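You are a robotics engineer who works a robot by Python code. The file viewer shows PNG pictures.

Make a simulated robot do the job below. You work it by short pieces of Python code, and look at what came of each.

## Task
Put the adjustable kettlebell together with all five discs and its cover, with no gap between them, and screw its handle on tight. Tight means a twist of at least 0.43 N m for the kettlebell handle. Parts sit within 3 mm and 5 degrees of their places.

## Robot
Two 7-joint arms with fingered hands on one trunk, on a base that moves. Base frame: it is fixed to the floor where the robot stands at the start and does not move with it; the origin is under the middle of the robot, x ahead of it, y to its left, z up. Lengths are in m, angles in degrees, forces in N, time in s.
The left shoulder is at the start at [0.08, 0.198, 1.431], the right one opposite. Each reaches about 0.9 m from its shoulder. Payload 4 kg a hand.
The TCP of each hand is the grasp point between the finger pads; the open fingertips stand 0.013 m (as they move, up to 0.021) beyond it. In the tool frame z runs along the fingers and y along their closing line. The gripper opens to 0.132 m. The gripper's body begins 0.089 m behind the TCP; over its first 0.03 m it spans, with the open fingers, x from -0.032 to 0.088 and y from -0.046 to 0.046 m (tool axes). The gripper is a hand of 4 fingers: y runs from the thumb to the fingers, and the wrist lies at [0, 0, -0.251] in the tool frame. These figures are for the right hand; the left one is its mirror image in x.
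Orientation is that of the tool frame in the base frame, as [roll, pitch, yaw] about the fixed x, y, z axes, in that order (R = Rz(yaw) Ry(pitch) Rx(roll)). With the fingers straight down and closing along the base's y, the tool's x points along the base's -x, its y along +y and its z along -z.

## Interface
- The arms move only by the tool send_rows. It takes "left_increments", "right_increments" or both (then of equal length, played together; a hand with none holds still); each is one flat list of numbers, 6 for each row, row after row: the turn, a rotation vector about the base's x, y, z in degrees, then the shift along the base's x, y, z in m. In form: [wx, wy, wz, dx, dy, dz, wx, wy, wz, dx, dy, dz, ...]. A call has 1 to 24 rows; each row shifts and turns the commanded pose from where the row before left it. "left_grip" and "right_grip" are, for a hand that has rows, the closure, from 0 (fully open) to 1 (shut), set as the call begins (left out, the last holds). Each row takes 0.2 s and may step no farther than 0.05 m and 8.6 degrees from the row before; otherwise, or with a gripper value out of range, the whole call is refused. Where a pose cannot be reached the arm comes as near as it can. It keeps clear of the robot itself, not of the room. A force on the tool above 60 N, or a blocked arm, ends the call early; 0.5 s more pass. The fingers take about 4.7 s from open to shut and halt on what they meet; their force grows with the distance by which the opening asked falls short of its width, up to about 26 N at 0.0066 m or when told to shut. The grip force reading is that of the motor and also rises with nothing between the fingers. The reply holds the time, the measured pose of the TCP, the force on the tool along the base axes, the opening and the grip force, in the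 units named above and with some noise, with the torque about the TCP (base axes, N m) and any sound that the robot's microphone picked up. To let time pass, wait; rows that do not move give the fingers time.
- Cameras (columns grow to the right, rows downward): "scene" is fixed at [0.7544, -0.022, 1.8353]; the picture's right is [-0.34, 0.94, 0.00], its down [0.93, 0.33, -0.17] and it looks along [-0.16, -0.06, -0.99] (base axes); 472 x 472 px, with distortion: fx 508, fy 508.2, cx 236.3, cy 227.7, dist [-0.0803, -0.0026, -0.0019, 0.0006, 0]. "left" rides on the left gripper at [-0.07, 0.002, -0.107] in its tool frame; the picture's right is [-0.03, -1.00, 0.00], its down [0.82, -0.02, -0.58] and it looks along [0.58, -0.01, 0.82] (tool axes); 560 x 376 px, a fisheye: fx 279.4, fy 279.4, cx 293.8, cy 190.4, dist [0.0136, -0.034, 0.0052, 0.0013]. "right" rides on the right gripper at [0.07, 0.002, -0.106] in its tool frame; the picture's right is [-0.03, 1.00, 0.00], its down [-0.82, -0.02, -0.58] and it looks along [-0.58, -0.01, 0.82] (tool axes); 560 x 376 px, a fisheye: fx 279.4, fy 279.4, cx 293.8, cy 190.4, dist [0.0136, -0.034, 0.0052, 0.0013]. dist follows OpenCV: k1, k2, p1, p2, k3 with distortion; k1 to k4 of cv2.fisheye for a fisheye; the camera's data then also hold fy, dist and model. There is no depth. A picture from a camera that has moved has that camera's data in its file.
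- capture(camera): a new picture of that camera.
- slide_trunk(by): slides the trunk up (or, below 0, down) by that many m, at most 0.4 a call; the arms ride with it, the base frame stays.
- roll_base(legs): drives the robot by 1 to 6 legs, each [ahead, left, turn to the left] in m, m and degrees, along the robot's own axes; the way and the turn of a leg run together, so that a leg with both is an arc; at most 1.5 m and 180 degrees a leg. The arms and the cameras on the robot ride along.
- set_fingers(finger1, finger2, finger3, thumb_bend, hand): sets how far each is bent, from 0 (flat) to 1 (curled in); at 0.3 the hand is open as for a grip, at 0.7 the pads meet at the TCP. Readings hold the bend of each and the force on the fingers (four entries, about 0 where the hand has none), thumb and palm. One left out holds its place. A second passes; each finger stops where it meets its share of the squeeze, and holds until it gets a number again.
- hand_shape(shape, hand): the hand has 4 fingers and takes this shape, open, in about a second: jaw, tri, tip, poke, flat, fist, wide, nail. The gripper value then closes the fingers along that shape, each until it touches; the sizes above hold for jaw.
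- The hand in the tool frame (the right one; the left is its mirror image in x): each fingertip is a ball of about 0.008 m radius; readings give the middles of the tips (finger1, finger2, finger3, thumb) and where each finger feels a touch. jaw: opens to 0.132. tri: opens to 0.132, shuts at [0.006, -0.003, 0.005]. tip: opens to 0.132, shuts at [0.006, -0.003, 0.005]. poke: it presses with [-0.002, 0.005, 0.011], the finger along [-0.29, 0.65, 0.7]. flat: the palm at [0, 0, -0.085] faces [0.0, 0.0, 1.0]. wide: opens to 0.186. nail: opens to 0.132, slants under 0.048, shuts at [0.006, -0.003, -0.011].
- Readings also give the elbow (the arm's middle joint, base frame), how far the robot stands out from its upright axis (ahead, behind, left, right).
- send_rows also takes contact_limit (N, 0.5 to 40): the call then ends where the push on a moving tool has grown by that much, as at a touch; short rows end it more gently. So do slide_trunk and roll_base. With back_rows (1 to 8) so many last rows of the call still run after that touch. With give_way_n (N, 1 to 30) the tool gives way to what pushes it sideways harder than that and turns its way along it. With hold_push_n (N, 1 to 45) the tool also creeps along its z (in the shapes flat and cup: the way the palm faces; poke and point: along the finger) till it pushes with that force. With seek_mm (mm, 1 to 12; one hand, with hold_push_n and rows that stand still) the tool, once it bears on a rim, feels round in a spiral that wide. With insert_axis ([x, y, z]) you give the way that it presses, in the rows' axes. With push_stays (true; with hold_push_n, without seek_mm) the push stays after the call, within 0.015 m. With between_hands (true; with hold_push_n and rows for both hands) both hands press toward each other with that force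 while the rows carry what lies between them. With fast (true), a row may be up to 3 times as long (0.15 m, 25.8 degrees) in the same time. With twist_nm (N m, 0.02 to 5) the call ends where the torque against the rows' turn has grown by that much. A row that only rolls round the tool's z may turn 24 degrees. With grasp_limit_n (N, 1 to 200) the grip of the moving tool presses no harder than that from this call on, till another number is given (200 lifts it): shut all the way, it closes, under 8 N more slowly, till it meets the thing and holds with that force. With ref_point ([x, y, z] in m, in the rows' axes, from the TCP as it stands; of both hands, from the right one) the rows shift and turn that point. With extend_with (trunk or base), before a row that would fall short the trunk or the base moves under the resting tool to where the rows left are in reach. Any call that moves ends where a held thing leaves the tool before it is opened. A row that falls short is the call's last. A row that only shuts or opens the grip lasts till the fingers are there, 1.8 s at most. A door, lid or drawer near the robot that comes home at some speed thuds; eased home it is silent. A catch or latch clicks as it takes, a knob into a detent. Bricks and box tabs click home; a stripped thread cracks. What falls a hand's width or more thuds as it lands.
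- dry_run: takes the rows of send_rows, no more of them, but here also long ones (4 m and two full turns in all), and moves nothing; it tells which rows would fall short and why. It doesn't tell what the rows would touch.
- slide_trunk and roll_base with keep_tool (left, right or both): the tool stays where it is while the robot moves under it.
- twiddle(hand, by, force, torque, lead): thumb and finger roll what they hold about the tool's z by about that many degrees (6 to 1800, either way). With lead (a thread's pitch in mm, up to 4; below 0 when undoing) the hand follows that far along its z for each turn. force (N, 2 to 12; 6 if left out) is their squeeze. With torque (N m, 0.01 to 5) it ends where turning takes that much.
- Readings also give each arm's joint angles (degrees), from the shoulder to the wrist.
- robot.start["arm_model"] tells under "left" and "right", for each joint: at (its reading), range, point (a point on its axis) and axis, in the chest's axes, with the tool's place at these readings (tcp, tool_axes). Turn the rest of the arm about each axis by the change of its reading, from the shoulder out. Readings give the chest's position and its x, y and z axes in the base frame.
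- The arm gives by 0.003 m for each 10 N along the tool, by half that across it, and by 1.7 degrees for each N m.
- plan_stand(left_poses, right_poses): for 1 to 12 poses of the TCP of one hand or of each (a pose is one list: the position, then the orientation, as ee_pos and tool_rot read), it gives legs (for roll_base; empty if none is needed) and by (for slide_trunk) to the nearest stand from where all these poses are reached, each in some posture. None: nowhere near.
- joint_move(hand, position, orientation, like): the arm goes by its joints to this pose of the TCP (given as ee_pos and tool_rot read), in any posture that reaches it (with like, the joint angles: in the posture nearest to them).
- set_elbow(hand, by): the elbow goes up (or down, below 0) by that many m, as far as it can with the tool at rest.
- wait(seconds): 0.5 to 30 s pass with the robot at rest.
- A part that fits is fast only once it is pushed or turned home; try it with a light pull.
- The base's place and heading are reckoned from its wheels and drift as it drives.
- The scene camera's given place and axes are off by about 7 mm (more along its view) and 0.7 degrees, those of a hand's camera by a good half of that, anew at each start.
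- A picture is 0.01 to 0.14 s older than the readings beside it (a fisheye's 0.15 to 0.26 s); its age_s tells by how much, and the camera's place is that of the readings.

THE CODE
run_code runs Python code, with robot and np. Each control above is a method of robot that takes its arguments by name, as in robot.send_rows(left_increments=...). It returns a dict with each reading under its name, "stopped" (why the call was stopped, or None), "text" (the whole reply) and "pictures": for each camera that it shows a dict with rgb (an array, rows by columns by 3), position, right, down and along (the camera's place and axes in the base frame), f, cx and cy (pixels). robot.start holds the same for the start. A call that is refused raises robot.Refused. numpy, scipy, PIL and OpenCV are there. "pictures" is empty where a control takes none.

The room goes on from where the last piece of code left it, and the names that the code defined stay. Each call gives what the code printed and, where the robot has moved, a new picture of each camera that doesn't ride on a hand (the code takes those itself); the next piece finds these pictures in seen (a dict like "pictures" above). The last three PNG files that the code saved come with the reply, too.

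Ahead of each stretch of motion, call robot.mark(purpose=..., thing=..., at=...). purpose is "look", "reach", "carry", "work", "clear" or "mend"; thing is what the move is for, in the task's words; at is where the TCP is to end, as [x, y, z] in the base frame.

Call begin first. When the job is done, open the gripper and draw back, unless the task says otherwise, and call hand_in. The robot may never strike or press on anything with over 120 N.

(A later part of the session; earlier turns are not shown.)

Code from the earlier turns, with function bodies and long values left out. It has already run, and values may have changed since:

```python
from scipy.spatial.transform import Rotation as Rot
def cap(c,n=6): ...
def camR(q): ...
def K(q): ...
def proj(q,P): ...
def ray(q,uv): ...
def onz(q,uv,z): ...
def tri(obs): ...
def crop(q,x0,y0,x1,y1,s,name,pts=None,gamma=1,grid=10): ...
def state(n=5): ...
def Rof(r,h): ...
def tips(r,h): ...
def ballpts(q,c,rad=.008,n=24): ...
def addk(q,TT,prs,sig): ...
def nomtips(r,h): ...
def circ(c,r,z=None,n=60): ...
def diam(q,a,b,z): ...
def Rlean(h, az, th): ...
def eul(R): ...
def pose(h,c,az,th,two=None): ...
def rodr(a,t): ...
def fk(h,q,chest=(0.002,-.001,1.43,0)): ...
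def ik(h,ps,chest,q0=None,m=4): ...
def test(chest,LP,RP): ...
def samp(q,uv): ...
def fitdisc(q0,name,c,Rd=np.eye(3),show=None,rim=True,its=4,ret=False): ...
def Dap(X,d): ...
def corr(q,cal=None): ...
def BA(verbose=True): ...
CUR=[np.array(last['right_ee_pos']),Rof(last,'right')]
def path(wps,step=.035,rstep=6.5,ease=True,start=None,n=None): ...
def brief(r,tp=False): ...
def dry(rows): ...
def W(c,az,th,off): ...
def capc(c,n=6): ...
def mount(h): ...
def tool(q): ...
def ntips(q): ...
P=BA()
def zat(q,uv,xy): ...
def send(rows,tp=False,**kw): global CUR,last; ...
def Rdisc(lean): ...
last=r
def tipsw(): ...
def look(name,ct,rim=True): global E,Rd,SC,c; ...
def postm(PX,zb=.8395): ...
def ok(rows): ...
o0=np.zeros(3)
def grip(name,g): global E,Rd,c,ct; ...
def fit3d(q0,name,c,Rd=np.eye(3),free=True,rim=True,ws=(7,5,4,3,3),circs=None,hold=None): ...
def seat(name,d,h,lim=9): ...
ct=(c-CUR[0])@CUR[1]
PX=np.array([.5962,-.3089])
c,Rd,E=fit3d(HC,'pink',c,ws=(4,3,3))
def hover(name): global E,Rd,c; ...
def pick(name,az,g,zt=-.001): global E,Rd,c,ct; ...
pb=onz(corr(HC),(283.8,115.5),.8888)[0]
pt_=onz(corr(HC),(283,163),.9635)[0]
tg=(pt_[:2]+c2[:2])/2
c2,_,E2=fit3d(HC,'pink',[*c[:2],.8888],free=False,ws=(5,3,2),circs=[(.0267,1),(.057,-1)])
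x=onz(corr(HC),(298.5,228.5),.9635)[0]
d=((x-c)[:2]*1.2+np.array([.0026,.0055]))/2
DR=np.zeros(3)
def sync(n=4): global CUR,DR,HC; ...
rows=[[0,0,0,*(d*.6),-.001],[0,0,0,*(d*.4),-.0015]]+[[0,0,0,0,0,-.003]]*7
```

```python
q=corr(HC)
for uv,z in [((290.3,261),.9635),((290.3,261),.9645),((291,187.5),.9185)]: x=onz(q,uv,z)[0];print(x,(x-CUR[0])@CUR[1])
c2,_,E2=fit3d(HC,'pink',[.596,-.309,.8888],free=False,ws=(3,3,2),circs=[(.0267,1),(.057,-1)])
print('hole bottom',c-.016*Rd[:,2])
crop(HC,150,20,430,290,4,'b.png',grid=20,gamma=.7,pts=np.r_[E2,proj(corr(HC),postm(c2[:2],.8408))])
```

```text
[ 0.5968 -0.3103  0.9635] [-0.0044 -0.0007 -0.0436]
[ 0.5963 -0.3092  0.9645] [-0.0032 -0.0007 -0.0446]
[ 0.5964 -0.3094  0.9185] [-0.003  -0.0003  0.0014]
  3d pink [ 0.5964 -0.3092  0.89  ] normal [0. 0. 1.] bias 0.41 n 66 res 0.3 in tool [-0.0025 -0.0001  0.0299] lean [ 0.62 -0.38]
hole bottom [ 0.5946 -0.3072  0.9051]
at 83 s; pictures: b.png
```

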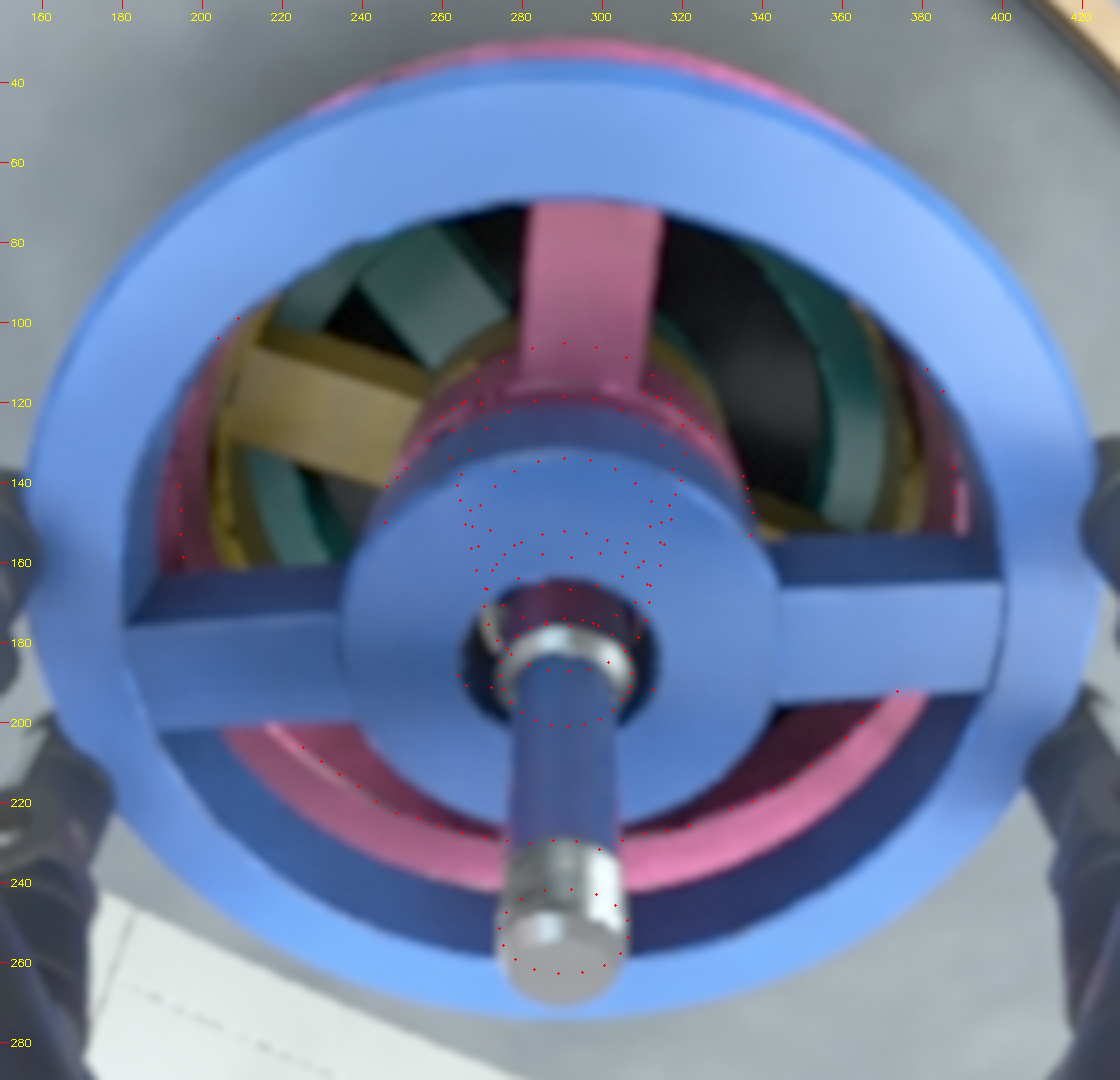

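```python
DR=np.zeros(3)
rows=[[.6,.2,0,.0018,-.002,0],[0,0,0,0,0,-.001]]+[[0,0,0,0,0,-.0025]]*7
r=send(rows,contact_limit=7);look('blue',ct)
```

```text
t 86.0 stopped stopped in row 9 (right hand): the force on the tool changed by as much as was asked; the commanded pose now lies on the row's line, as far along as the tool got pos [0.597, -0.3076, 0.9031] rot [179.9, -0.3, 120.0] F [1.4, -3.6, -6.2] T [0.05, 0.03, 0.0] gap 0.1237 grip 25.5 ff [20.7, 28.0, 27.0, 0.0, 21.5, 0.1] q [75.9, -11.4, 53.9, 65.9, 126.8, 139.2, 49.1] chest z 1.3595
  | right_touch: [[0.0166, 0.0632, 0.004], [-0.0184, 0.0628, 0.0038], [-0.017, -0.0659, 0.0027], [0.0173, -0.0658, 0.0035]]
  | right joints allow a turn about the tool's z of: [140.0, -230.0]
  | stopped in row 9 (right hand): the force on the tool changed by as much as was asked; the commanded pose now lies on the row's line, as far along as the tool got
  true [ 0.5969 -0.308   0.9031] [179.89  -0.44 119.94] true-cmd [-0.0002  0.0007  0.0017] DR [-0.0002  0.0007  0.0017] [ 0.56 -0.1   0.01]
  3d blue [ 0.5962 -0.3083  0.9041] normal [ 0.0025 -0.0059  1.    ] bias 0.66 n 229 res 0.42 in tool [ 0.     -0.0007 -0.001 ] lean [-0.07  0.07]
at 86 s; pictures: scene, b.png
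```

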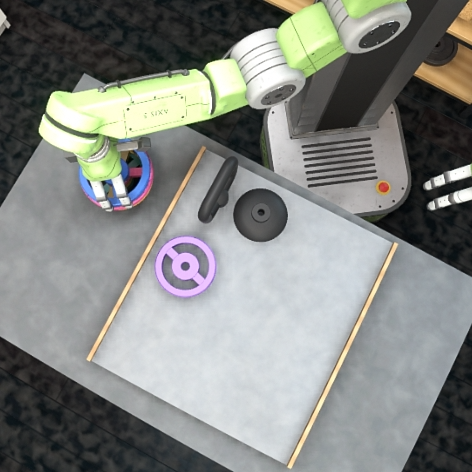

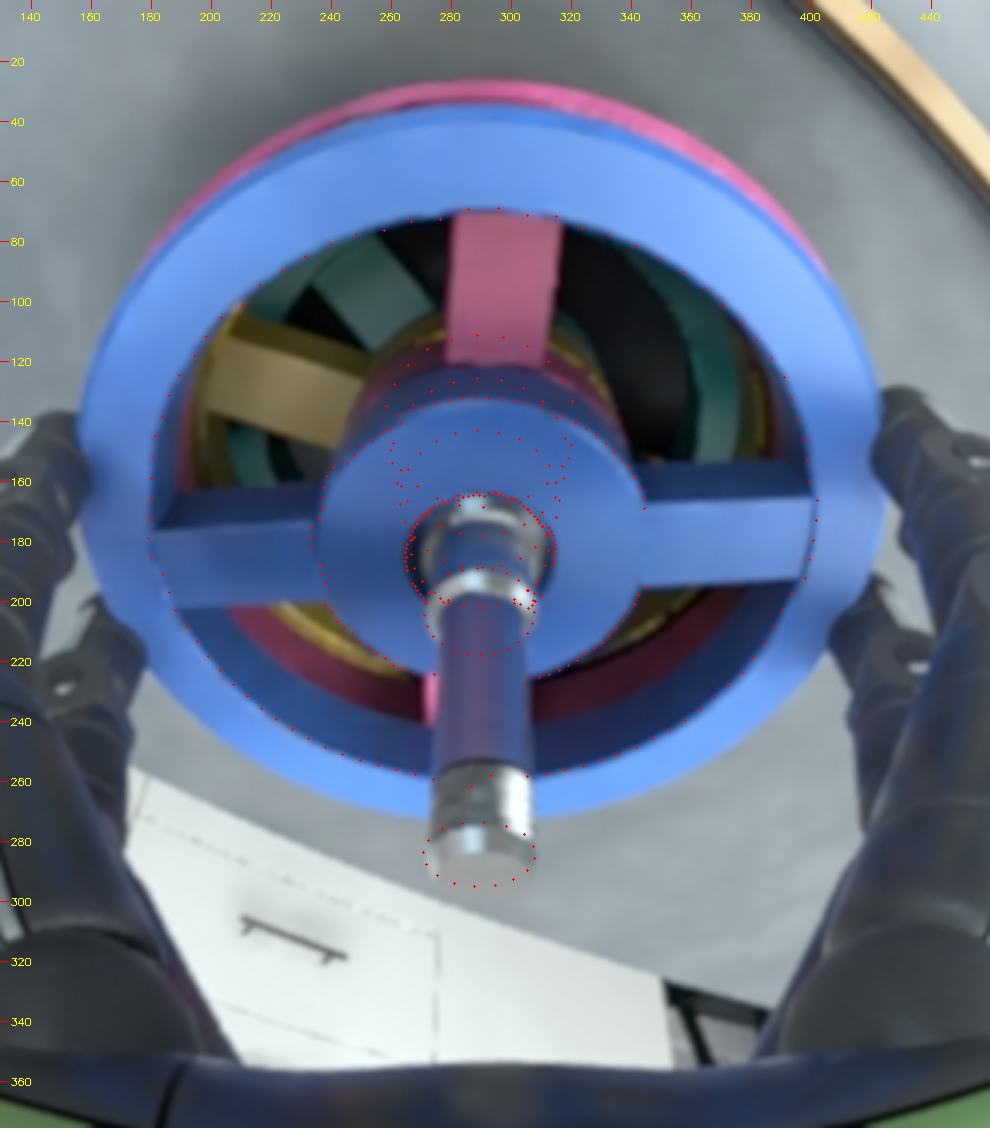

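```python
robot.mark(purpose='clear',thing='blue disc',at=[*CUR[0][:2],.985])
r=send(np.zeros((1,6)),right_grip=.19)
c,Rd,E=fit3d(HC,'blue',c,ws=(4,3,3));DR=np.zeros(3);PXc=c[:2].copy()
Z=np.zeros((1,6))
wps=[W([*CUR[0][:2],.955],120,0,o0),W([.62,-.27,.988],120,0,o0),W([.70,-.14,.955],121,0,o0),W([*P['purple'][:2],.885],121,0,o0)]
rows=path(wps)
if ok(np.r_[rows,[[0,0,0,0,0,-.043]]]) and last['right_finger_gap']>.145:
    robot.mark(purpose='reach',thing='purple disc',at=[*P['purple'][:2],.844])
    r=send(np.r_[rows,Z],right_grip=.31,tp=True);hover('purple')
```

```text
t 88.0 stopped None pos [0.5965, -0.3074, 0.9034] rot [180.0, -0.3, 119.9] F [-0.1, 0.2, 0.8] T [0.01, 0.0, 0.04] gap 0.1493 grip 0.1 ff [0.0, 0.0, 0.0, 0.1, 0.1, 0.1] q [75.9, -11.2, 53.6, 65.8, 126.9, 139.0, 49.2] chest z 1.3593
  | left_mean force: [-0.35, 0.2, 0.05]
  | right_mean force: [0.38, -0.96, -1.58]
  | right joints allow a turn about the tool's z of: [140.0, -230.0]
  true [ 0.5968 -0.309   0.9045] [-179.93   -0.2   119.93] true-cmd [-0.0001 -0.0011  0.0014] DR [-0.0003 -0.0004  0.0031] [-0.3   0.04 -0.01]
  3d blue [ 0.5965 -0.3096  0.9052] normal [ 0.0001 -0.0028  1.    ] bias 0.71 n 223 res 0.36 in tool [-0.0003 -0.0005 -0.0008] lean [-0.05 -0.15]
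13 every row is in reach
t 91.4 stopped None pos [0.7132, -0.1181, 0.8855] rot [-179.9, -0.1, 120.8] F [-0.1, -0.3, -0.6] T [0.02, 0.02, -0.01] gap 0.1281 grip 0.1 ff [0.0, 0.0, 0.0, 0.0, 0.1, 0.0] q [44.2, -4.1, 35.9, 77.7, 125.0, 141.4, 78.2] chest z 1.3586
[[0.0177, 0.0719, 0.0054], [-0.0184, 0.0726, 0.0055], [-0.018, -0.0726, 0.0061], [0.0191, -0.0722, 0.0047]] [0.31, 0.31, 0.31, 0.31]
  | right joints allow a turn about the tool's z of: [100.0, -270.0]
  true [ 0.7141 -0.1196  0.885 ] [-179.85   -0.03  120.96] true-cmd [ 0.001  -0.0003 -0.    ] DR [ 0.001  -0.0003 -0.    ] [-0.05  0.14 -0.04]
  3d purple [ 0.7153 -0.1237  0.8457] normal [-0.  0.  1.] bias 0.47 n 264 res 0.24 in tool [-0.0042 -0.001   0.0392] lean [-0.03 -0.15]
at 91 s; pictures: scene, b.png
```

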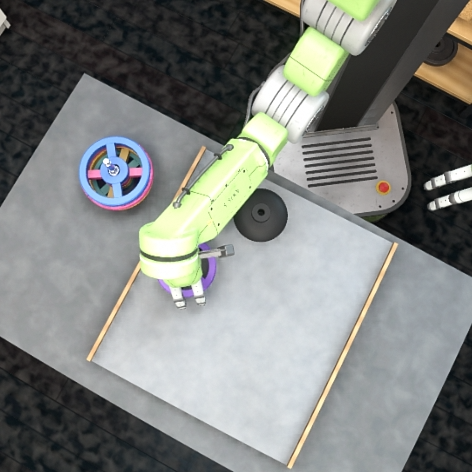

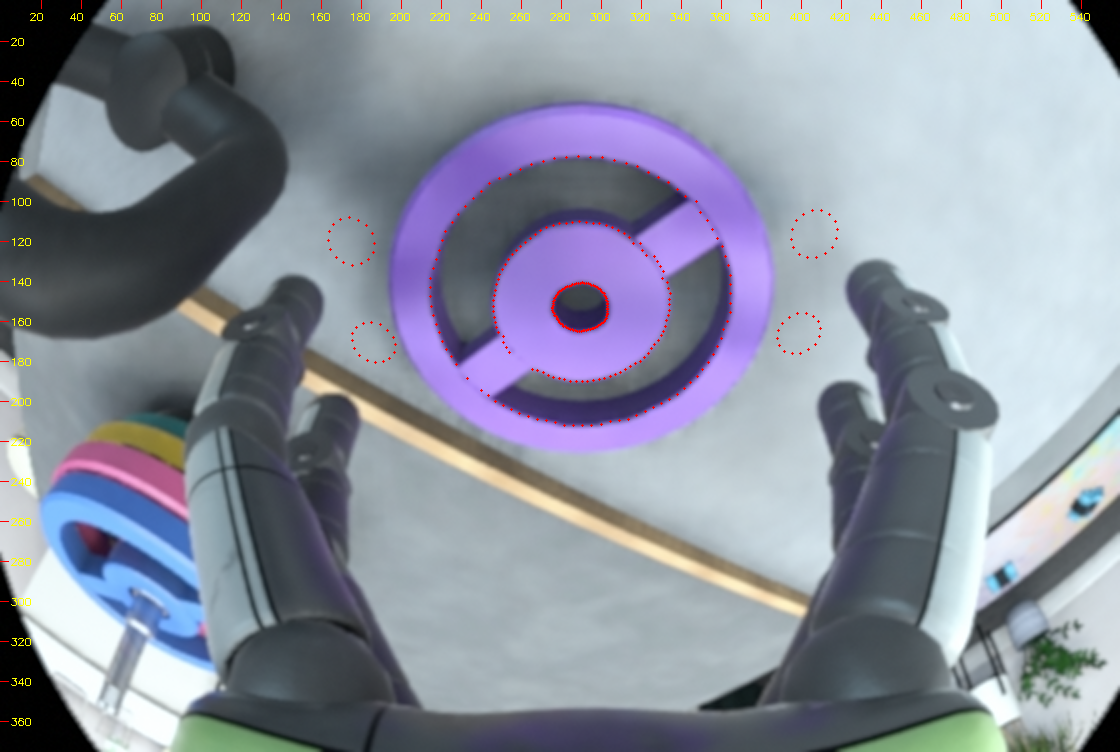

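```python
RH1=HC
if pick('purple',121,.7,zt=0.0):
    RH2=HC
    tg=(PX+PXc+DR[:2])/2;print(PX,PXc+DR[:2])
    wps=[W(c+[.002,-.002,.06],121,0,ct),W([.70,-.19,.985],121,0,ct),W([.635,-.27,.997],120,0,ct),W([*tg,.989],120,0,ct)]
    rows=path(wps,step=.025)
    if ok(rows):
        robot.mark(purpose='carry',thing='purple disc',at=[*PX,.92])
        r=send(np.r_[rows,Z,Z]);look('purple',ct)
        c2,_,E2=fit3d(HC,'blue',[*PX,.9048],free=False,ws=(5,3,2),circs=[(.0267,1),(.054,-1),(.0688,1,-.002)])
        crop(HC,130,0,460,376,3,'b.png',grid=20,gamma=.8,pts=np.r_[E2,proj(corr(HC),postm(c2[:2]))])
```

```text
t 93.4 stopped None pos [0.7144, -0.122, 0.844] rot [-179.9, -0.1, 120.8] F [0.2, -0.1, -0.1] T [0.02, 0.01, 0.01] gap 0.1281 grip 0.1 ff [0.0, 0.0, 0.0, 0.1, 0.1, 0.0] q [44.5, -1.3, 28.4, 77.0, 132.3, 131.2, 85.1] chest z 1.3586
  | right joints allow a turn about the tool's z of: [90.0, -270.0]
  true [ 0.7158 -0.1218  0.8465] [-179.97   -0.02  120.93] true-cmd [0.0005 0.0019 0.0007] DR [0.0015 0.0016 0.0007] [ 0.    0.03 -0.07]
  3d purple [ 0.7146 -0.1212  0.844 ] normal [-0. -0.  1.] bias 0.68 n 260 res 0.24 in tool [ 0.0011 -0.0007  0.0025] lean [-0.02 -0.03]
t 94.7 stopped None pos [0.7147, -0.121, 0.8436] rot [179.9, -0.1, 120.9] F [0.3, -0.1, 1.6] T [0.1, -0.04, 0.03] gap 0.1089 grip 25.6 ff [24.2, 24.9, 23.2, 0.0, 21.9, 0.1] q [44.6, -1.4, 28.0, 77.1, 132.8, 130.5, 85.4] chest z 1.3587
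[[0.0176, 0.0609, 0.006], [-0.0173, 0.0589, 0.0061], [-0.0171, -0.0619, 0.0059], [0.0199, -0.0613, 0.0069]] [0.38, 0.38, 0.37, 0.37]
  | left_mean force: [-0.05, -0.06, 0.16]
  | right_mean force: [0.31, 0.0, 0.17]
  | right_touch: [[0.0156, 0.057, 0.0066], [-0.0171, 0.0568, 0.0076], [-0.0164, -0.0586, 0.005], [0.0183, -0.0576, 0.0043]]
  | right joints allow a turn about the tool's z of: [90.0, -270.0]
  true [ 0.7142 -0.1214  0.8433] [179.96  -0.16 120.96] true-cmd [-0.0004 -0.0002 -0.0007] DR [0.0011 0.0014 0.    ] [0.16 0.01 0.03]
  3d purple [ 0.7137 -0.1213  0.846 ] normal [-0.0036 -0.0037  1.    ] bias 0.64 n 259 res 0.28 in tool [ 0.0003 -0.0004 -0.0027] lean [-0.08 -0.24]
[ 0.5962 -0.3089] [ 0.5975 -0.3082]
15 every row is in reach
t 99.3 stopped None pos [0.5965, -0.3081, 0.9854] rot [179.8, 0.1, 119.9] F [0.2, 0.3, -7.3] T [-0.01, -0.01, 0.01] gap 0.108 grip 26.1 ff [24.2, 24.0, 24.0, 0.1, 22.5, 0.1] q [76.0, -14.2, 70.0, 61.1, 110.5, 159.1, 32.7] chest z 1.3607
  | left_mean force: [0.03, 0.14, 0.07]
  | right_mean force: [-0.08, 0.0, -7.44]
  | right_touch: [[0.0157, 0.056, 0.0059], [-0.0168, 0.0561, 0.0054], [-0.0161, -0.058, 0.0057], [0.0172, -0.0561, 0.0039]]
  | right joints allow a turn about the tool's z of: [140.0, -220.0]
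  true [ 0.5975 -0.3079  0.9859] [179.8    0.11 119.95] true-cmd [ 0.0001  0.0008 -0.0004] DR [ 0.0012  0.0021 -0.0004] [ 0.   -0.23 -0.05]
  3d purple [ 0.5973 -0.3077  0.9885] normal [-0.0018 -0.0012  1.    ] bias 0.36 n 265 res 0.43 in tool [ 0.0003 -0.0001 -0.0026] lean [0.12 0.08]
  3d blue [ 0.5975 -0.3084  0.9044] normal [0. 0. 1.] bias -0.15 n 121 res 0.56 in tool [-0.0003 -0.0005  0.0815] lean [0.11 0.2 ]
at 99 s; pictures: scene, a.png, b.png
```

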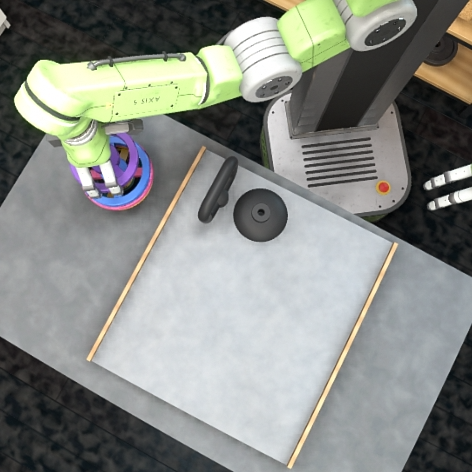

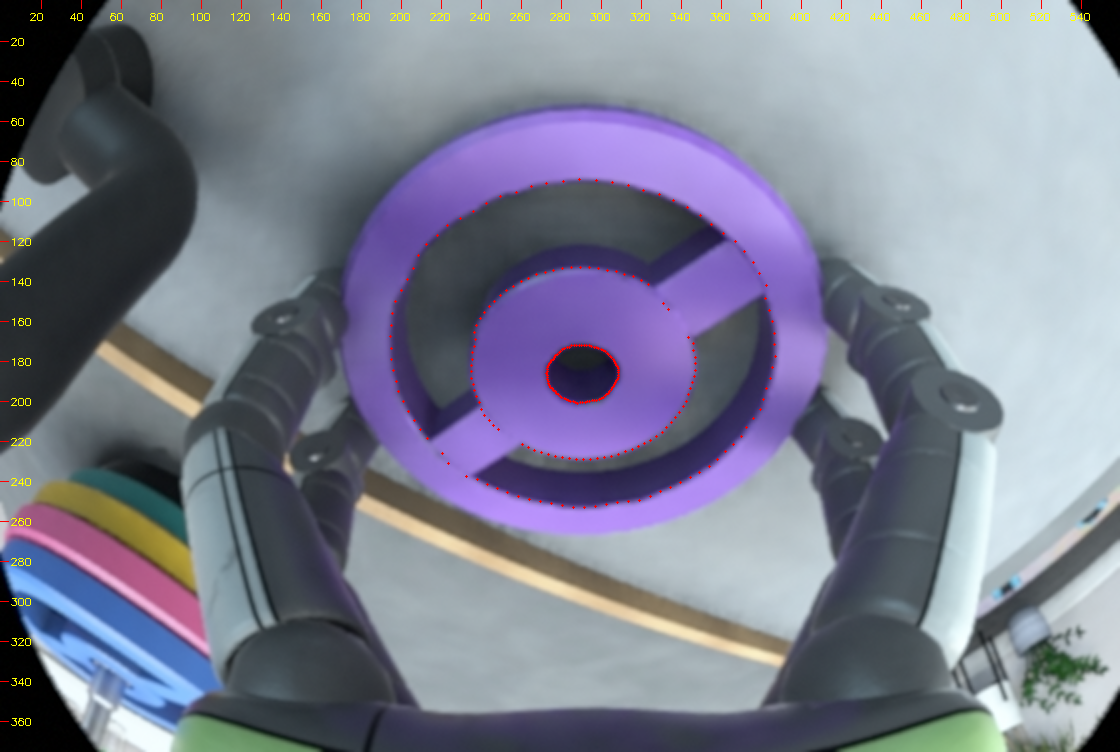

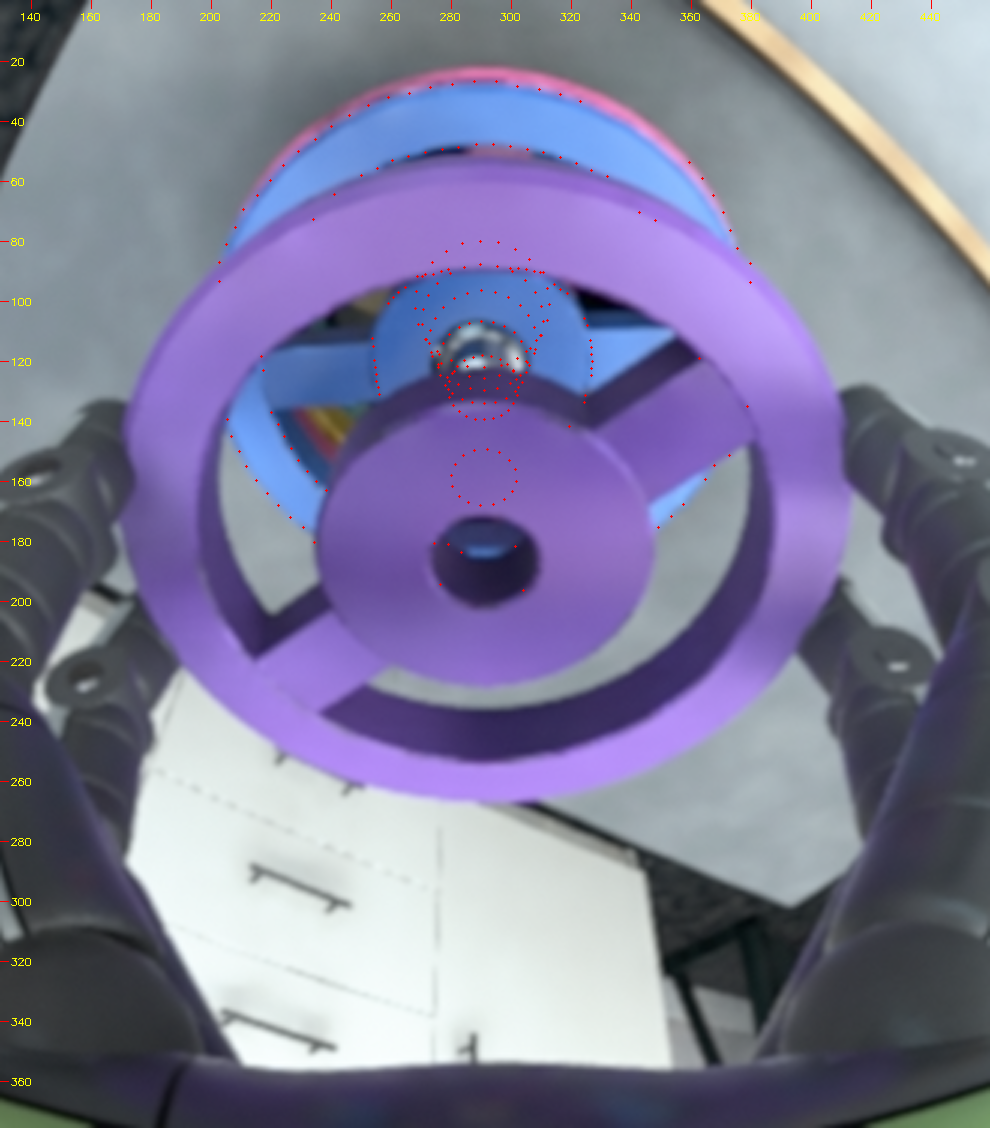

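```python
ct=(c-CUR[0])@CUR[1];DR=np.zeros(3);c_before=c.copy()
rows=[[0,0,0,-.0001,-.0008,-.004]]+[[0,0,0,0,0,-.005]]*9+[[0,0,0,0,0,-.003]]*7
r=send(rows,contact_limit=9);look('purple',ct)
```

```text
t 103.4 stopped None pos [0.5968, -0.3074, 0.9185] rot [-179.9, -0.2, 119.8] F [0.3, 0.9, -1.2] T [0.08, -0.06, 0.06] gap 0.1079 grip 26.2 ff [23.7, 23.8, 25.1, 0.0, 22.1, 0.1] q [76.0, -12.3, 57.2, 64.6, 125.3, 141.0, 47.7] chest z 1.3598
  | right_touch: [[0.0162, 0.0565, 0.0061], [-0.0168, 0.056, 0.0053], [-0.0159, -0.0581, 0.0056], [0.0176, -0.0568, 0.0043]]
  | right joints allow a turn about the tool's z of: [140.0, -230.0]
  true [ 0.5972 -0.3096  0.9169] [179.98  -0.12 119.92] true-cmd [-0.0002 -0.0009  0.0009] DR [-0.0002 -0.0009  0.0009] [ 0.11  0.28 -0.02]
  3d purple [ 0.597  -0.3095  0.9197] normal [-0.0006 -0.0025  1.    ] bias 0.47 n 233 res 0.48 in tool [ 0.0002 -0.0001 -0.0029] lean [-0.01 -0.08]
at 103 s; pictures: scene, b.png
```

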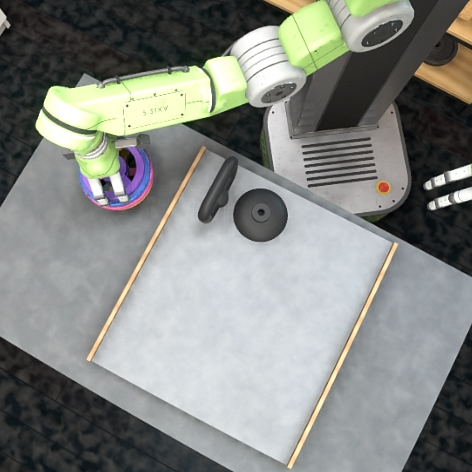

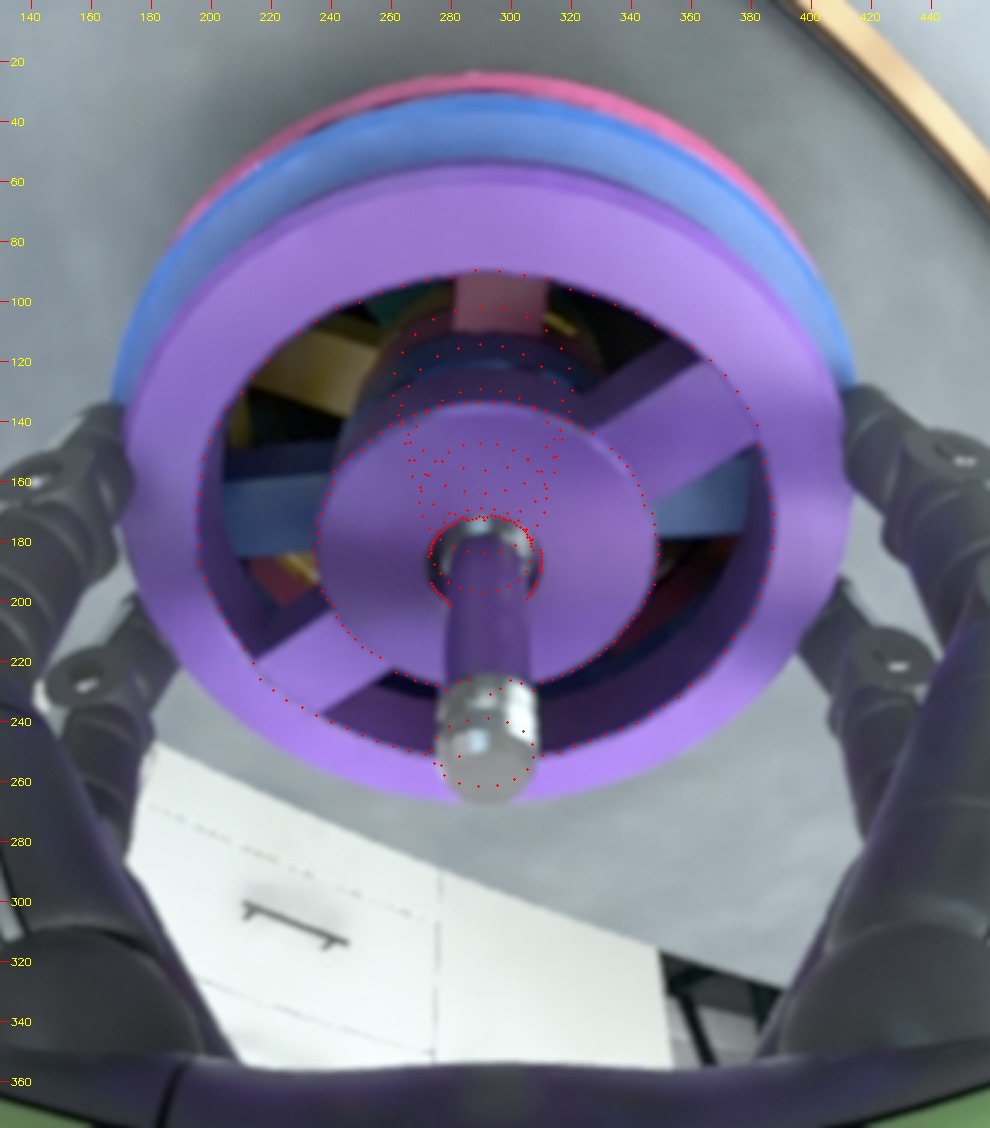

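```python
robot.mark(purpose='clear',thing='purple disc',at=[*CUR[0][:2],.987])
r=send(Z,right_grip=.32)
c,Rd,E=fit3d(HC,'purple',c,ws=(4,3,3));DR=np.zeros(3);PXc=c[:2].copy();print(last['trunk travel left (down, up)'])
if last['right_finger_gap']>.122:
    up=min(.07,last['trunk travel left (down, up)'][1])
    r=robot.slide_trunk(by=up);last=r;brief(r);CUR[0]=CUR[0]+[0,0,up];sync()
    wps=[W([.60,-.20,1.0],118,0,o0),W([.585,-.07,.99],116,0,o0),W([.565,-.022,.95],115,0,o0),W([*P['cover'][:2],.895],115,0,o0)]
    rows=path(wps,step=.03)
    if ok(np.r_[rows,[[0,0,0,0,0,-.043]]]):
        robot.mark(purpose='reach',thing='cover',at=[*P['cover'][:2],.855])
        r=send(np.r_[rows,Z,Z],right_grip=.76,tp=True);RC1=HC
        def coverm(cc): return np.vstack([circ(cc,.0068,n=20),circ(cc,.0183,n=30),circ(cc,.055,cc[2]-.028)])
        crop(HC,0,0,560,376,3,'b.png',grid=20,gamma=.6,pts=proj(corr(HC),coverm(P['cover'])))
```

```text
t 105.8 stopped None pos [0.5965, -0.3075, 0.9188] rot [-179.9, -0.1, 119.8] F [-0.2, -1.3, 0.1] T [0.01, 0.02, -0.01] gap 0.1269 grip 0.2 ff [0.0, 0.0, 0.0, 0.1, 0.1, 0.0] q [76.0, -12.3, 57.1, 64.6, 125.4, 141.0, 47.6] chest z 1.3598
  | left_mean force: [0.12, 0.04, -0.06]
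  | right_mean force: [0.24, -0.03, -1.27]
  | right joints allow a turn about the tool's z of: [140.0, -230.0]
  true [ 0.5969 -0.3097  0.9172] [179.96  -0.07 119.91] true-cmd [-0.0003 -0.0001  0.0004] DR [-0.0006 -0.001   0.0013] [-0.03 -0.04 -0.01]
  3d purple [ 0.5965 -0.3094  0.9198] normal [-0.0078 -0.0053  1.    ] bias 0.57 n 237 res 0.39 in tool [ 0.0004 -0.0002 -0.0026] lean [-0.03 -0.5 ]
[-0.77, 0.07]
t 107.2 stopped None pos [0.5969, -0.3083, 0.9878] rot [-179.9, -0.1, 119.8] F [-0.5, -0.3, 0.3] T [0.01, 0.0, 0.01] gap 0.1253 grip 0.0 ff [0.1, 0.0, 0.0, 0.1, 0.0, 0.1] q [76.0, -12.8, 58.6, 63.6, 125.5, 140.9, 47.8] chest z 1.4275
  true [ 0.5965 -0.309   0.9893] [-179.94   -0.02  119.95] true-cmd [-0.0004  0.0007  0.0021] DR [-0.0004  0.0007  0.0021] [-0.09  0.07  0.04]
15 every row is in reach
t 111.2 stopped None pos [0.5623, -0.0186, 0.8931] rot [179.9, -0.2, 115.3] F [0.9, 0.6, -0.5] T [0.0, 0.0, -0.02] gap 0.0444 grip 0.1 ff [0.0, 0.1, 0.0, 0.0, 0.1, 0.0] q [31.5, -32.9, 29.5, 105.3, 134.8, 127.5, 106.2] chest z 1.4281
[[0.018, 0.0301, 0.0053], [-0.0178, 0.0303, 0.0052], [-0.0183, -0.0316, 0.0051], [0.0191, -0.0299, 0.0042]] [0.57, 0.57, 0.56, 0.56]
  | left_mean force: [-0.11, 0.16, 0.03]
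  | right_mean force: [0.09, 0.26, -0.1]
  | right joints allow a turn about the tool's z of: [70.0, -160.0]
  true [ 0.5625 -0.0194  0.8953] [179.9   -0.15 115.28] true-cmd [-0.0004  0.0001  0.0003] DR [-0.0008  0.0008  0.0024] [ 0.18 -0.03  0.28]
at 111 s; pictures: scene, b.png
```

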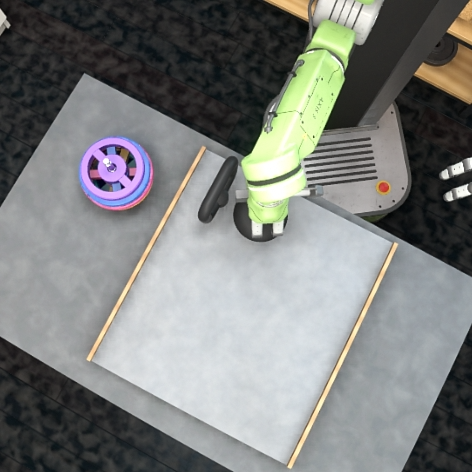

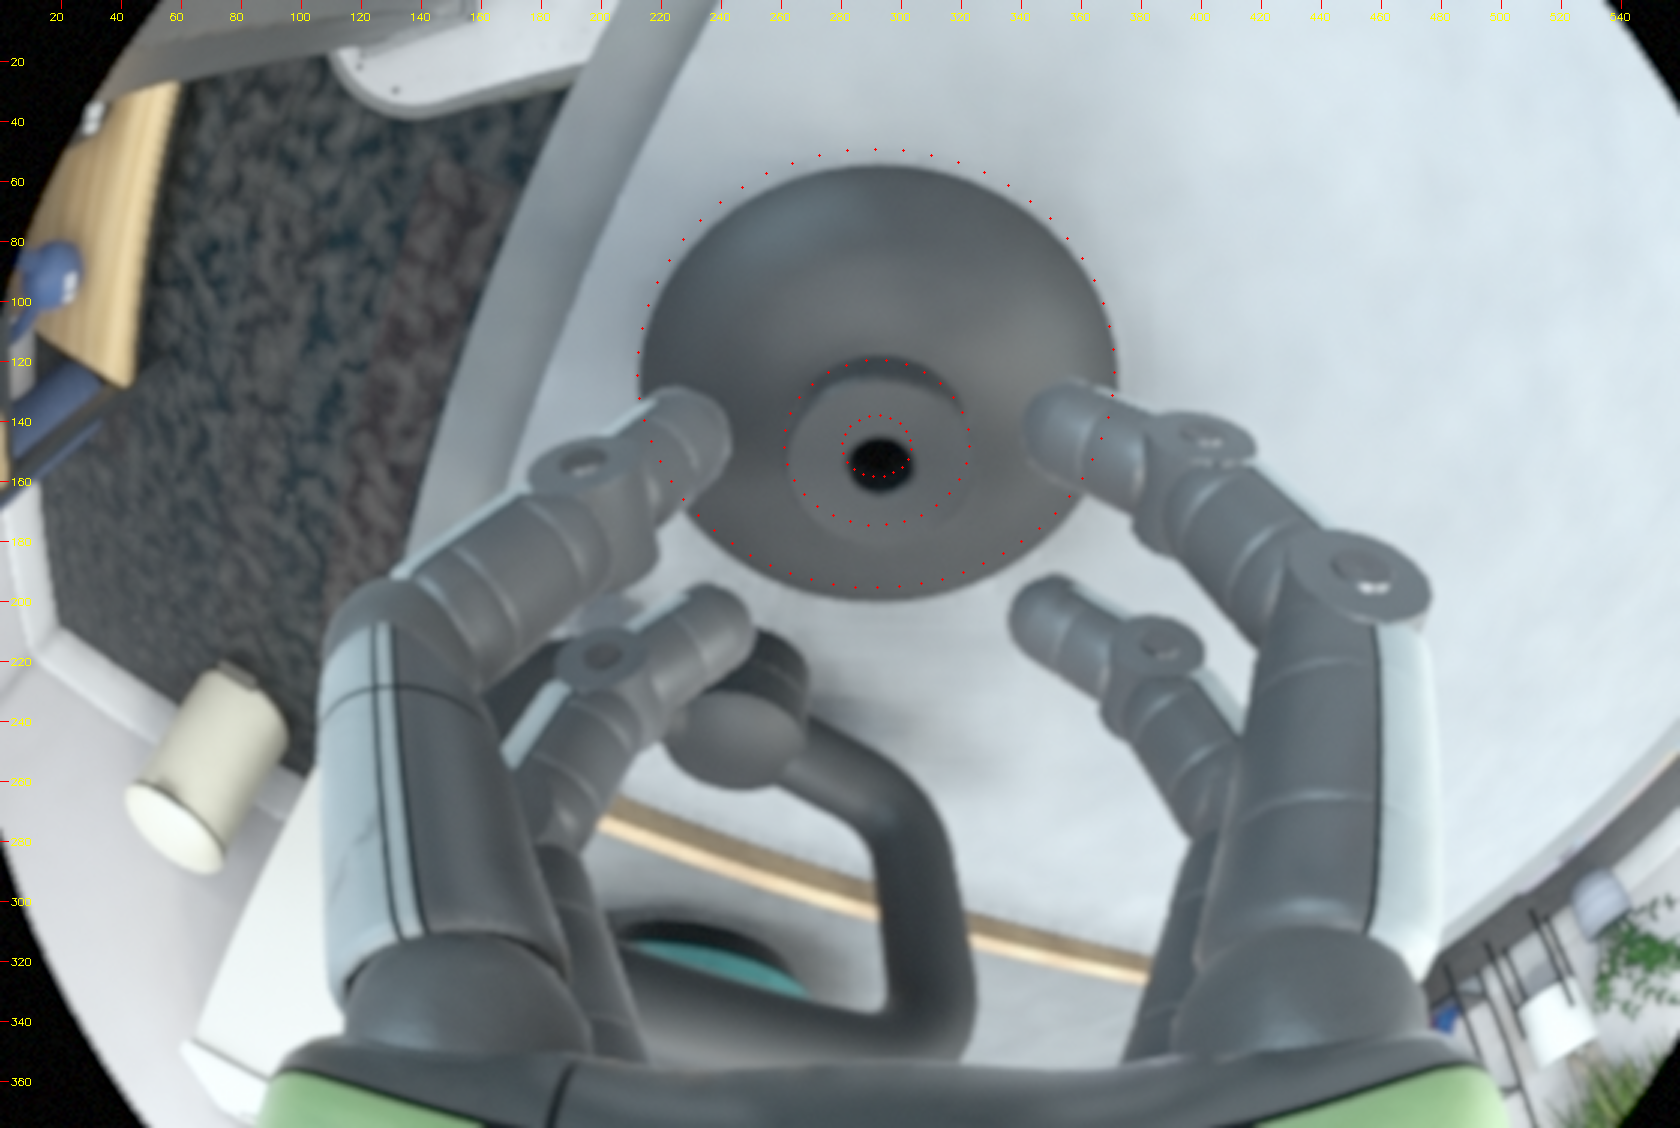

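```python
q=corr(HC)
cb,_,Eb=fit3d(HC,'cover',[.565,-.023,.829],free=False,ws=(5,3,2),circs=[(.055,-1)])
print(zat(q,(292.7,154.3),cb),onz(q,(292.7,154.3),.857),onz(q,(292.7,154.3),.859))
cc=zat(q,(292.7,154.3),cb)
u=Rlean('right',115,0)[:,0]
print('neck top front',zat(q,(292.5,125.2),cc+u*.0183),'neck base',zat(q,(292.5,117.5),cc+u*.0183))
crop(HC,200,40,385,215,6,'b.png',grid=10,gamma=.6,pts=proj(q,np.r_[circ(cc,.0068,n=20),circ(cc,.0183,n=30),circ(cb,.055)]))
print('handle hub',onz(q,(244.5,246.3),cb[2]+.026))
```

```text
3d cover [ 0.5645 -0.0216  0.8325] normal [ 0. -0.  1.] bias 0.47 n 77 res 0.08 in tool [-0.003   0.0007  0.0628] lean [-0.15  0.1 ]
[ 0.5644 -0.0216  0.8596] [[ 0.565  -0.0229  0.857 ]] [[ 0.5646 -0.0219  0.859 ]]
neck top front [ 0.5569 -0.0049  0.8592] neck base [ 0.557  -0.0049  0.8467]
handle hub [[ 0.5625 -0.1091  0.8585]]
at 111 s; pictures: b.png
```

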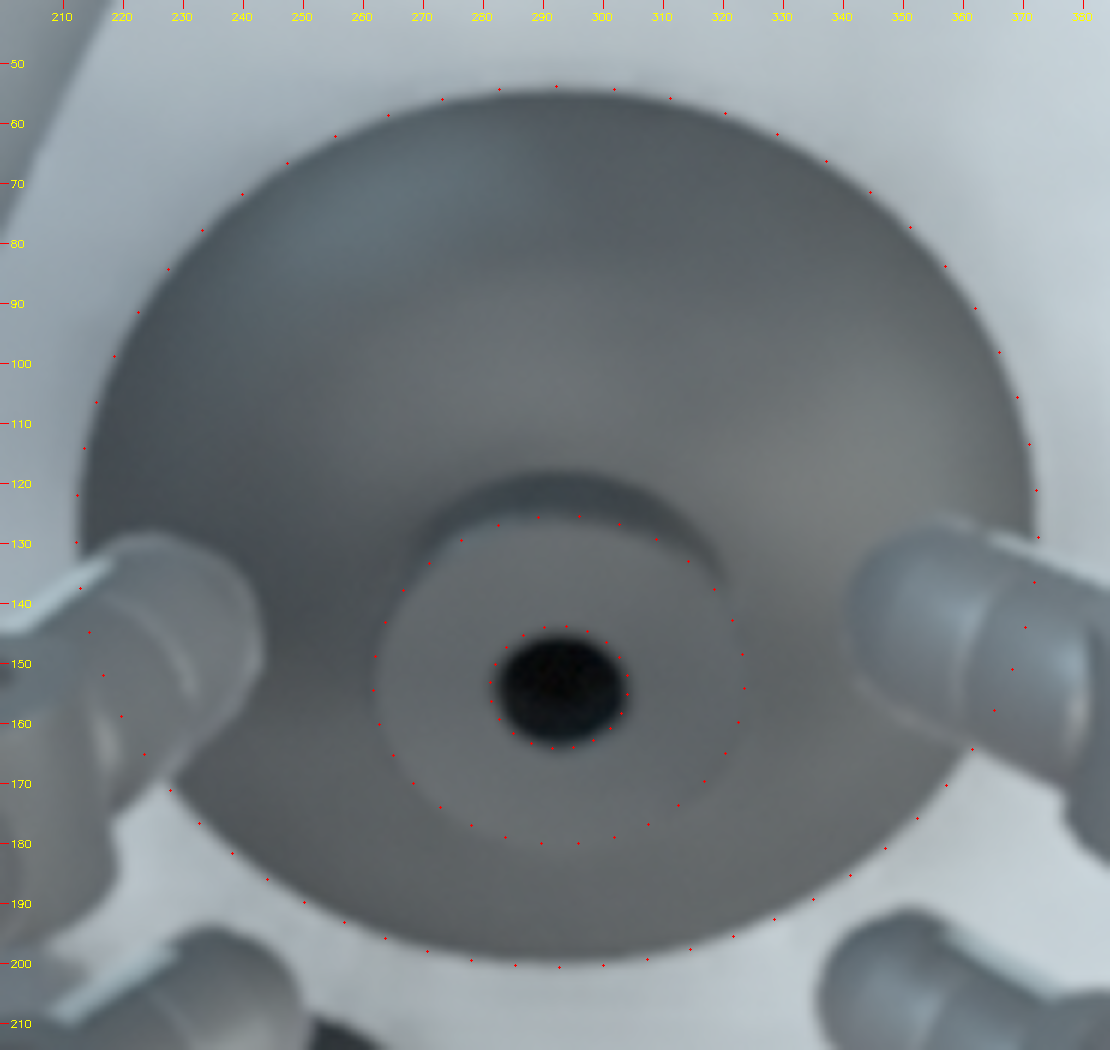

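```python
w=W([*cc[:2],.856],115,0,o0)
r=send(path([[w[0]+[0,0,.018],w[1]],w],step=.010),contact_limit=5,right_grip=.79,tp=True)
if not r['stopped']:
    r=send(np.zeros((4,6)),right_grip=1.0,tp=True)
RC2=HC
cb,Rb,Eb=fit3d(HC,'cover',CUR[0]+[0,0,-.0235],free=False,ws=(5,3,2),circs=[(.055,-1),(.0065,-1,.027)])
crop(HC,100,0,480,376,3,'b.png',grid=20,gamma=.6,pts=Eb)
```

```text
t 113.5 stopped stopped in row 5 (right hand): the force on the tool changed by as much as was asked; the commanded pose now lies on the row's line, as far along as the tool got pos [0.5641, -0.0212, 0.8617] rot [179.8, 0.4, 114.6] F [-2.1, 0.7, 3.8] T [0.04, 0.02, -0.03] gap 0.0399 grip 0.1 ff [1.5, 0.0, 1.4, 0.1, 0.1, 0.0] q [31.7, -30.0, 24.5, 102.2, 139.5, 118.9, 111.6] chest z 1.4281
[[0.0183, 0.0265, 0.0045], [-0.0177, 0.027, 0.0047], [-0.0183, -0.0275, 0.0053], [0.0196, -0.0281, 0.0056]] [0.58, 0.58, 0.58, 0.57]
  | right_touch: [[0.0134, 0.0266, 0.0149], -, [-0.0138, -0.0279, 0.0153], -]
  | right joints allow a turn about the tool's z of: [60.0, -240.0]
  | stopped in row 5 (right hand): the force on the tool changed by as much as was asked; the commanded pose now lies on the row's line, as far along as the tool got
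  true [ 0.5648 -0.0222  0.8608] [179.98   0.32 114.67] true-cmd [ 0.0003 -0.0006  0.0048] DR [-0.0004  0.0002  0.0072] [-0.28 -0.15 -0.33]
  3d cover [ 0.5641 -0.0206  0.8338] normal [-0.  0.  1.] bias 0.64 n 146 res 0.19 in tool [0.0019 0.0001 0.0269] lean [0.32 0.02]
at 114 s; pictures: scene, b.png
```

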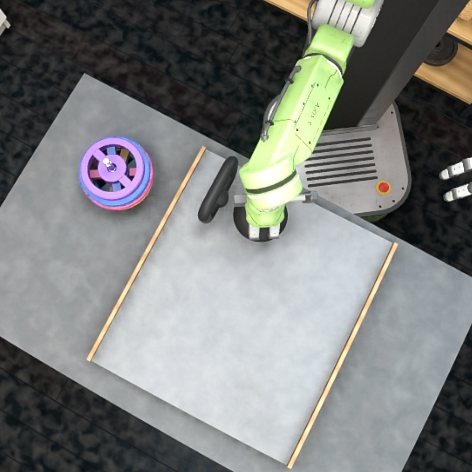

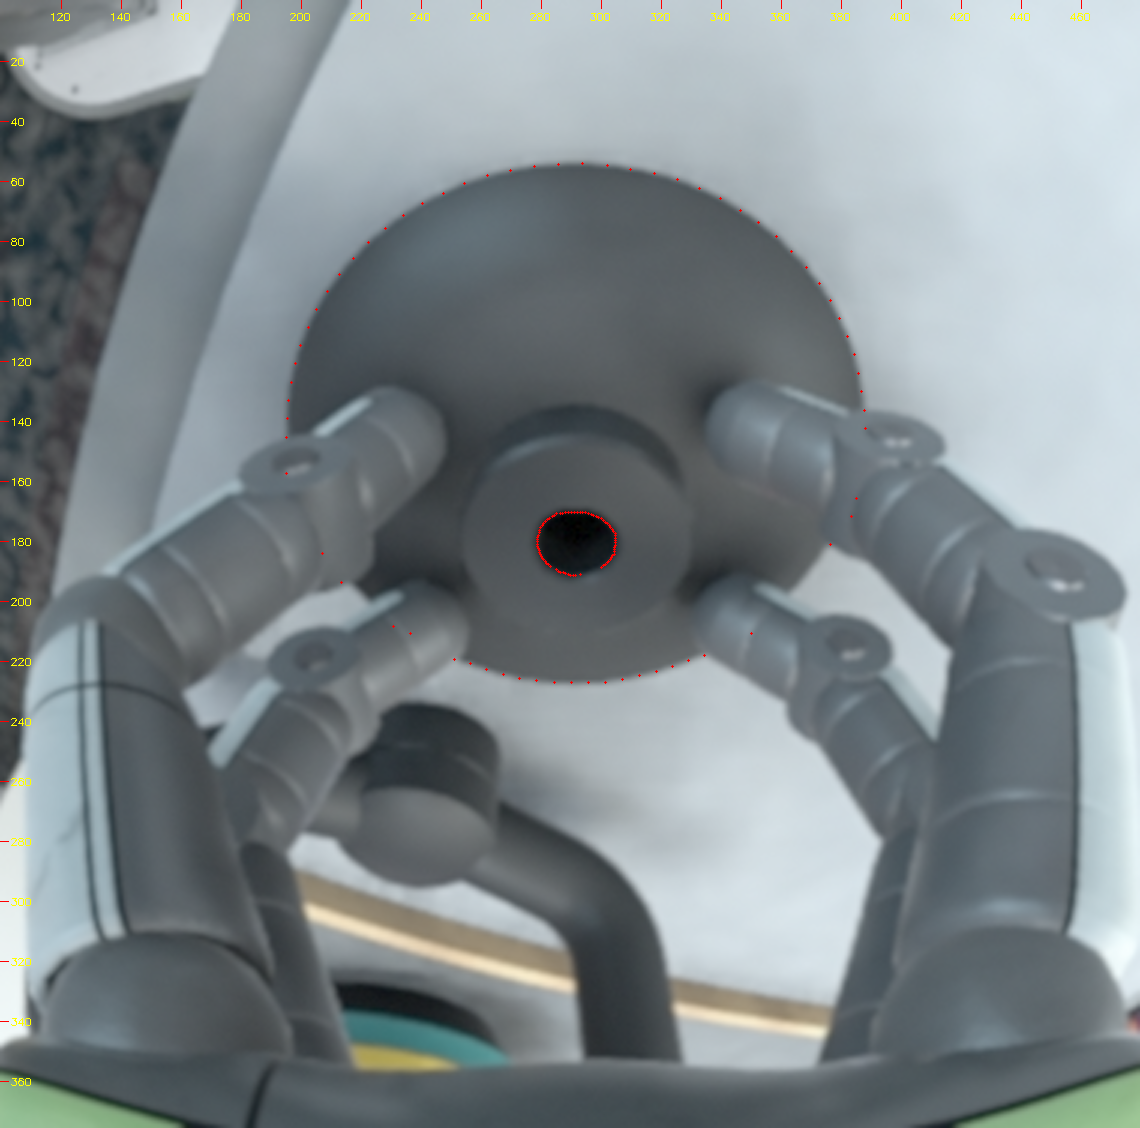

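```python
d=CUR[1]@[.0015,0,0];d[2]=0
r=send([[0,0,0,*d]]+[[0]*6]*4,right_grip=1.0,tp=True)
RC2=HC
COV=[(.055,-1),(.0065,-1,.027)]
cb,Rb,Eb=fit3d(HC,'cover',CUR[0]+[0,0,-.027],free=True,ws=(5,3,2),circs=COV)
crop(HC,100,0,480,376,3,'b.png',grid=20,gamma=.6,pts=Eb)
```

```text
t 115.0 stopped None pos [0.5652, -0.0213, 0.86] rot [179.9, 0.4, 114.7] F [0.4, -1.4, 2.9] T [-0.02, 0.01, 0.07] gap 0.0179 grip 26.1 ff [13.0, 13.0, 12.5, 0.0, 13.3, 0.0] q [31.3, -30.0, 24.5, 102.3, 139.5, 118.9, 112.0] chest z 1.4278
[[0.018, 0.0141, 0.0041], [-0.0182, 0.0132, 0.0052], [-0.0186, -0.0159, 0.0043], [0.019, -0.0165, 0.0051]] [0.67, 0.67, 0.66, 0.64]
  | left_mean force: [-0.34, -0.12, 0.03]
  | right_mean force: [-0.6, -0.45, 4.56]
  | right_touch: [[0.0146, 0.0105, 0.0053], [-0.0155, 0.0105, 0.0062], [-0.0142, -0.0126, 0.0058], [0.0154, -0.0125, 0.0055]]
  | right joints allow a turn about the tool's z of: [60.0, -240.0]
  true [ 0.5647 -0.0216  0.8602] [179.85   0.47 114.78] true-cmd [ 0.0006 -0.0008 -0.0006] DR [ 0.0001 -0.0005  0.0065] [-0.08 -0.18  0.11]
  3d cover [ 0.5634 -0.0213  0.8321] normal [-0.0039  0.0103  0.9999] bias 0.83 n 147 res 0.17 in tool [ 0.0011 -0.0012  0.0281] lean [-0.16  0.19]
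at 115 s; pictures: scene, b.png
```

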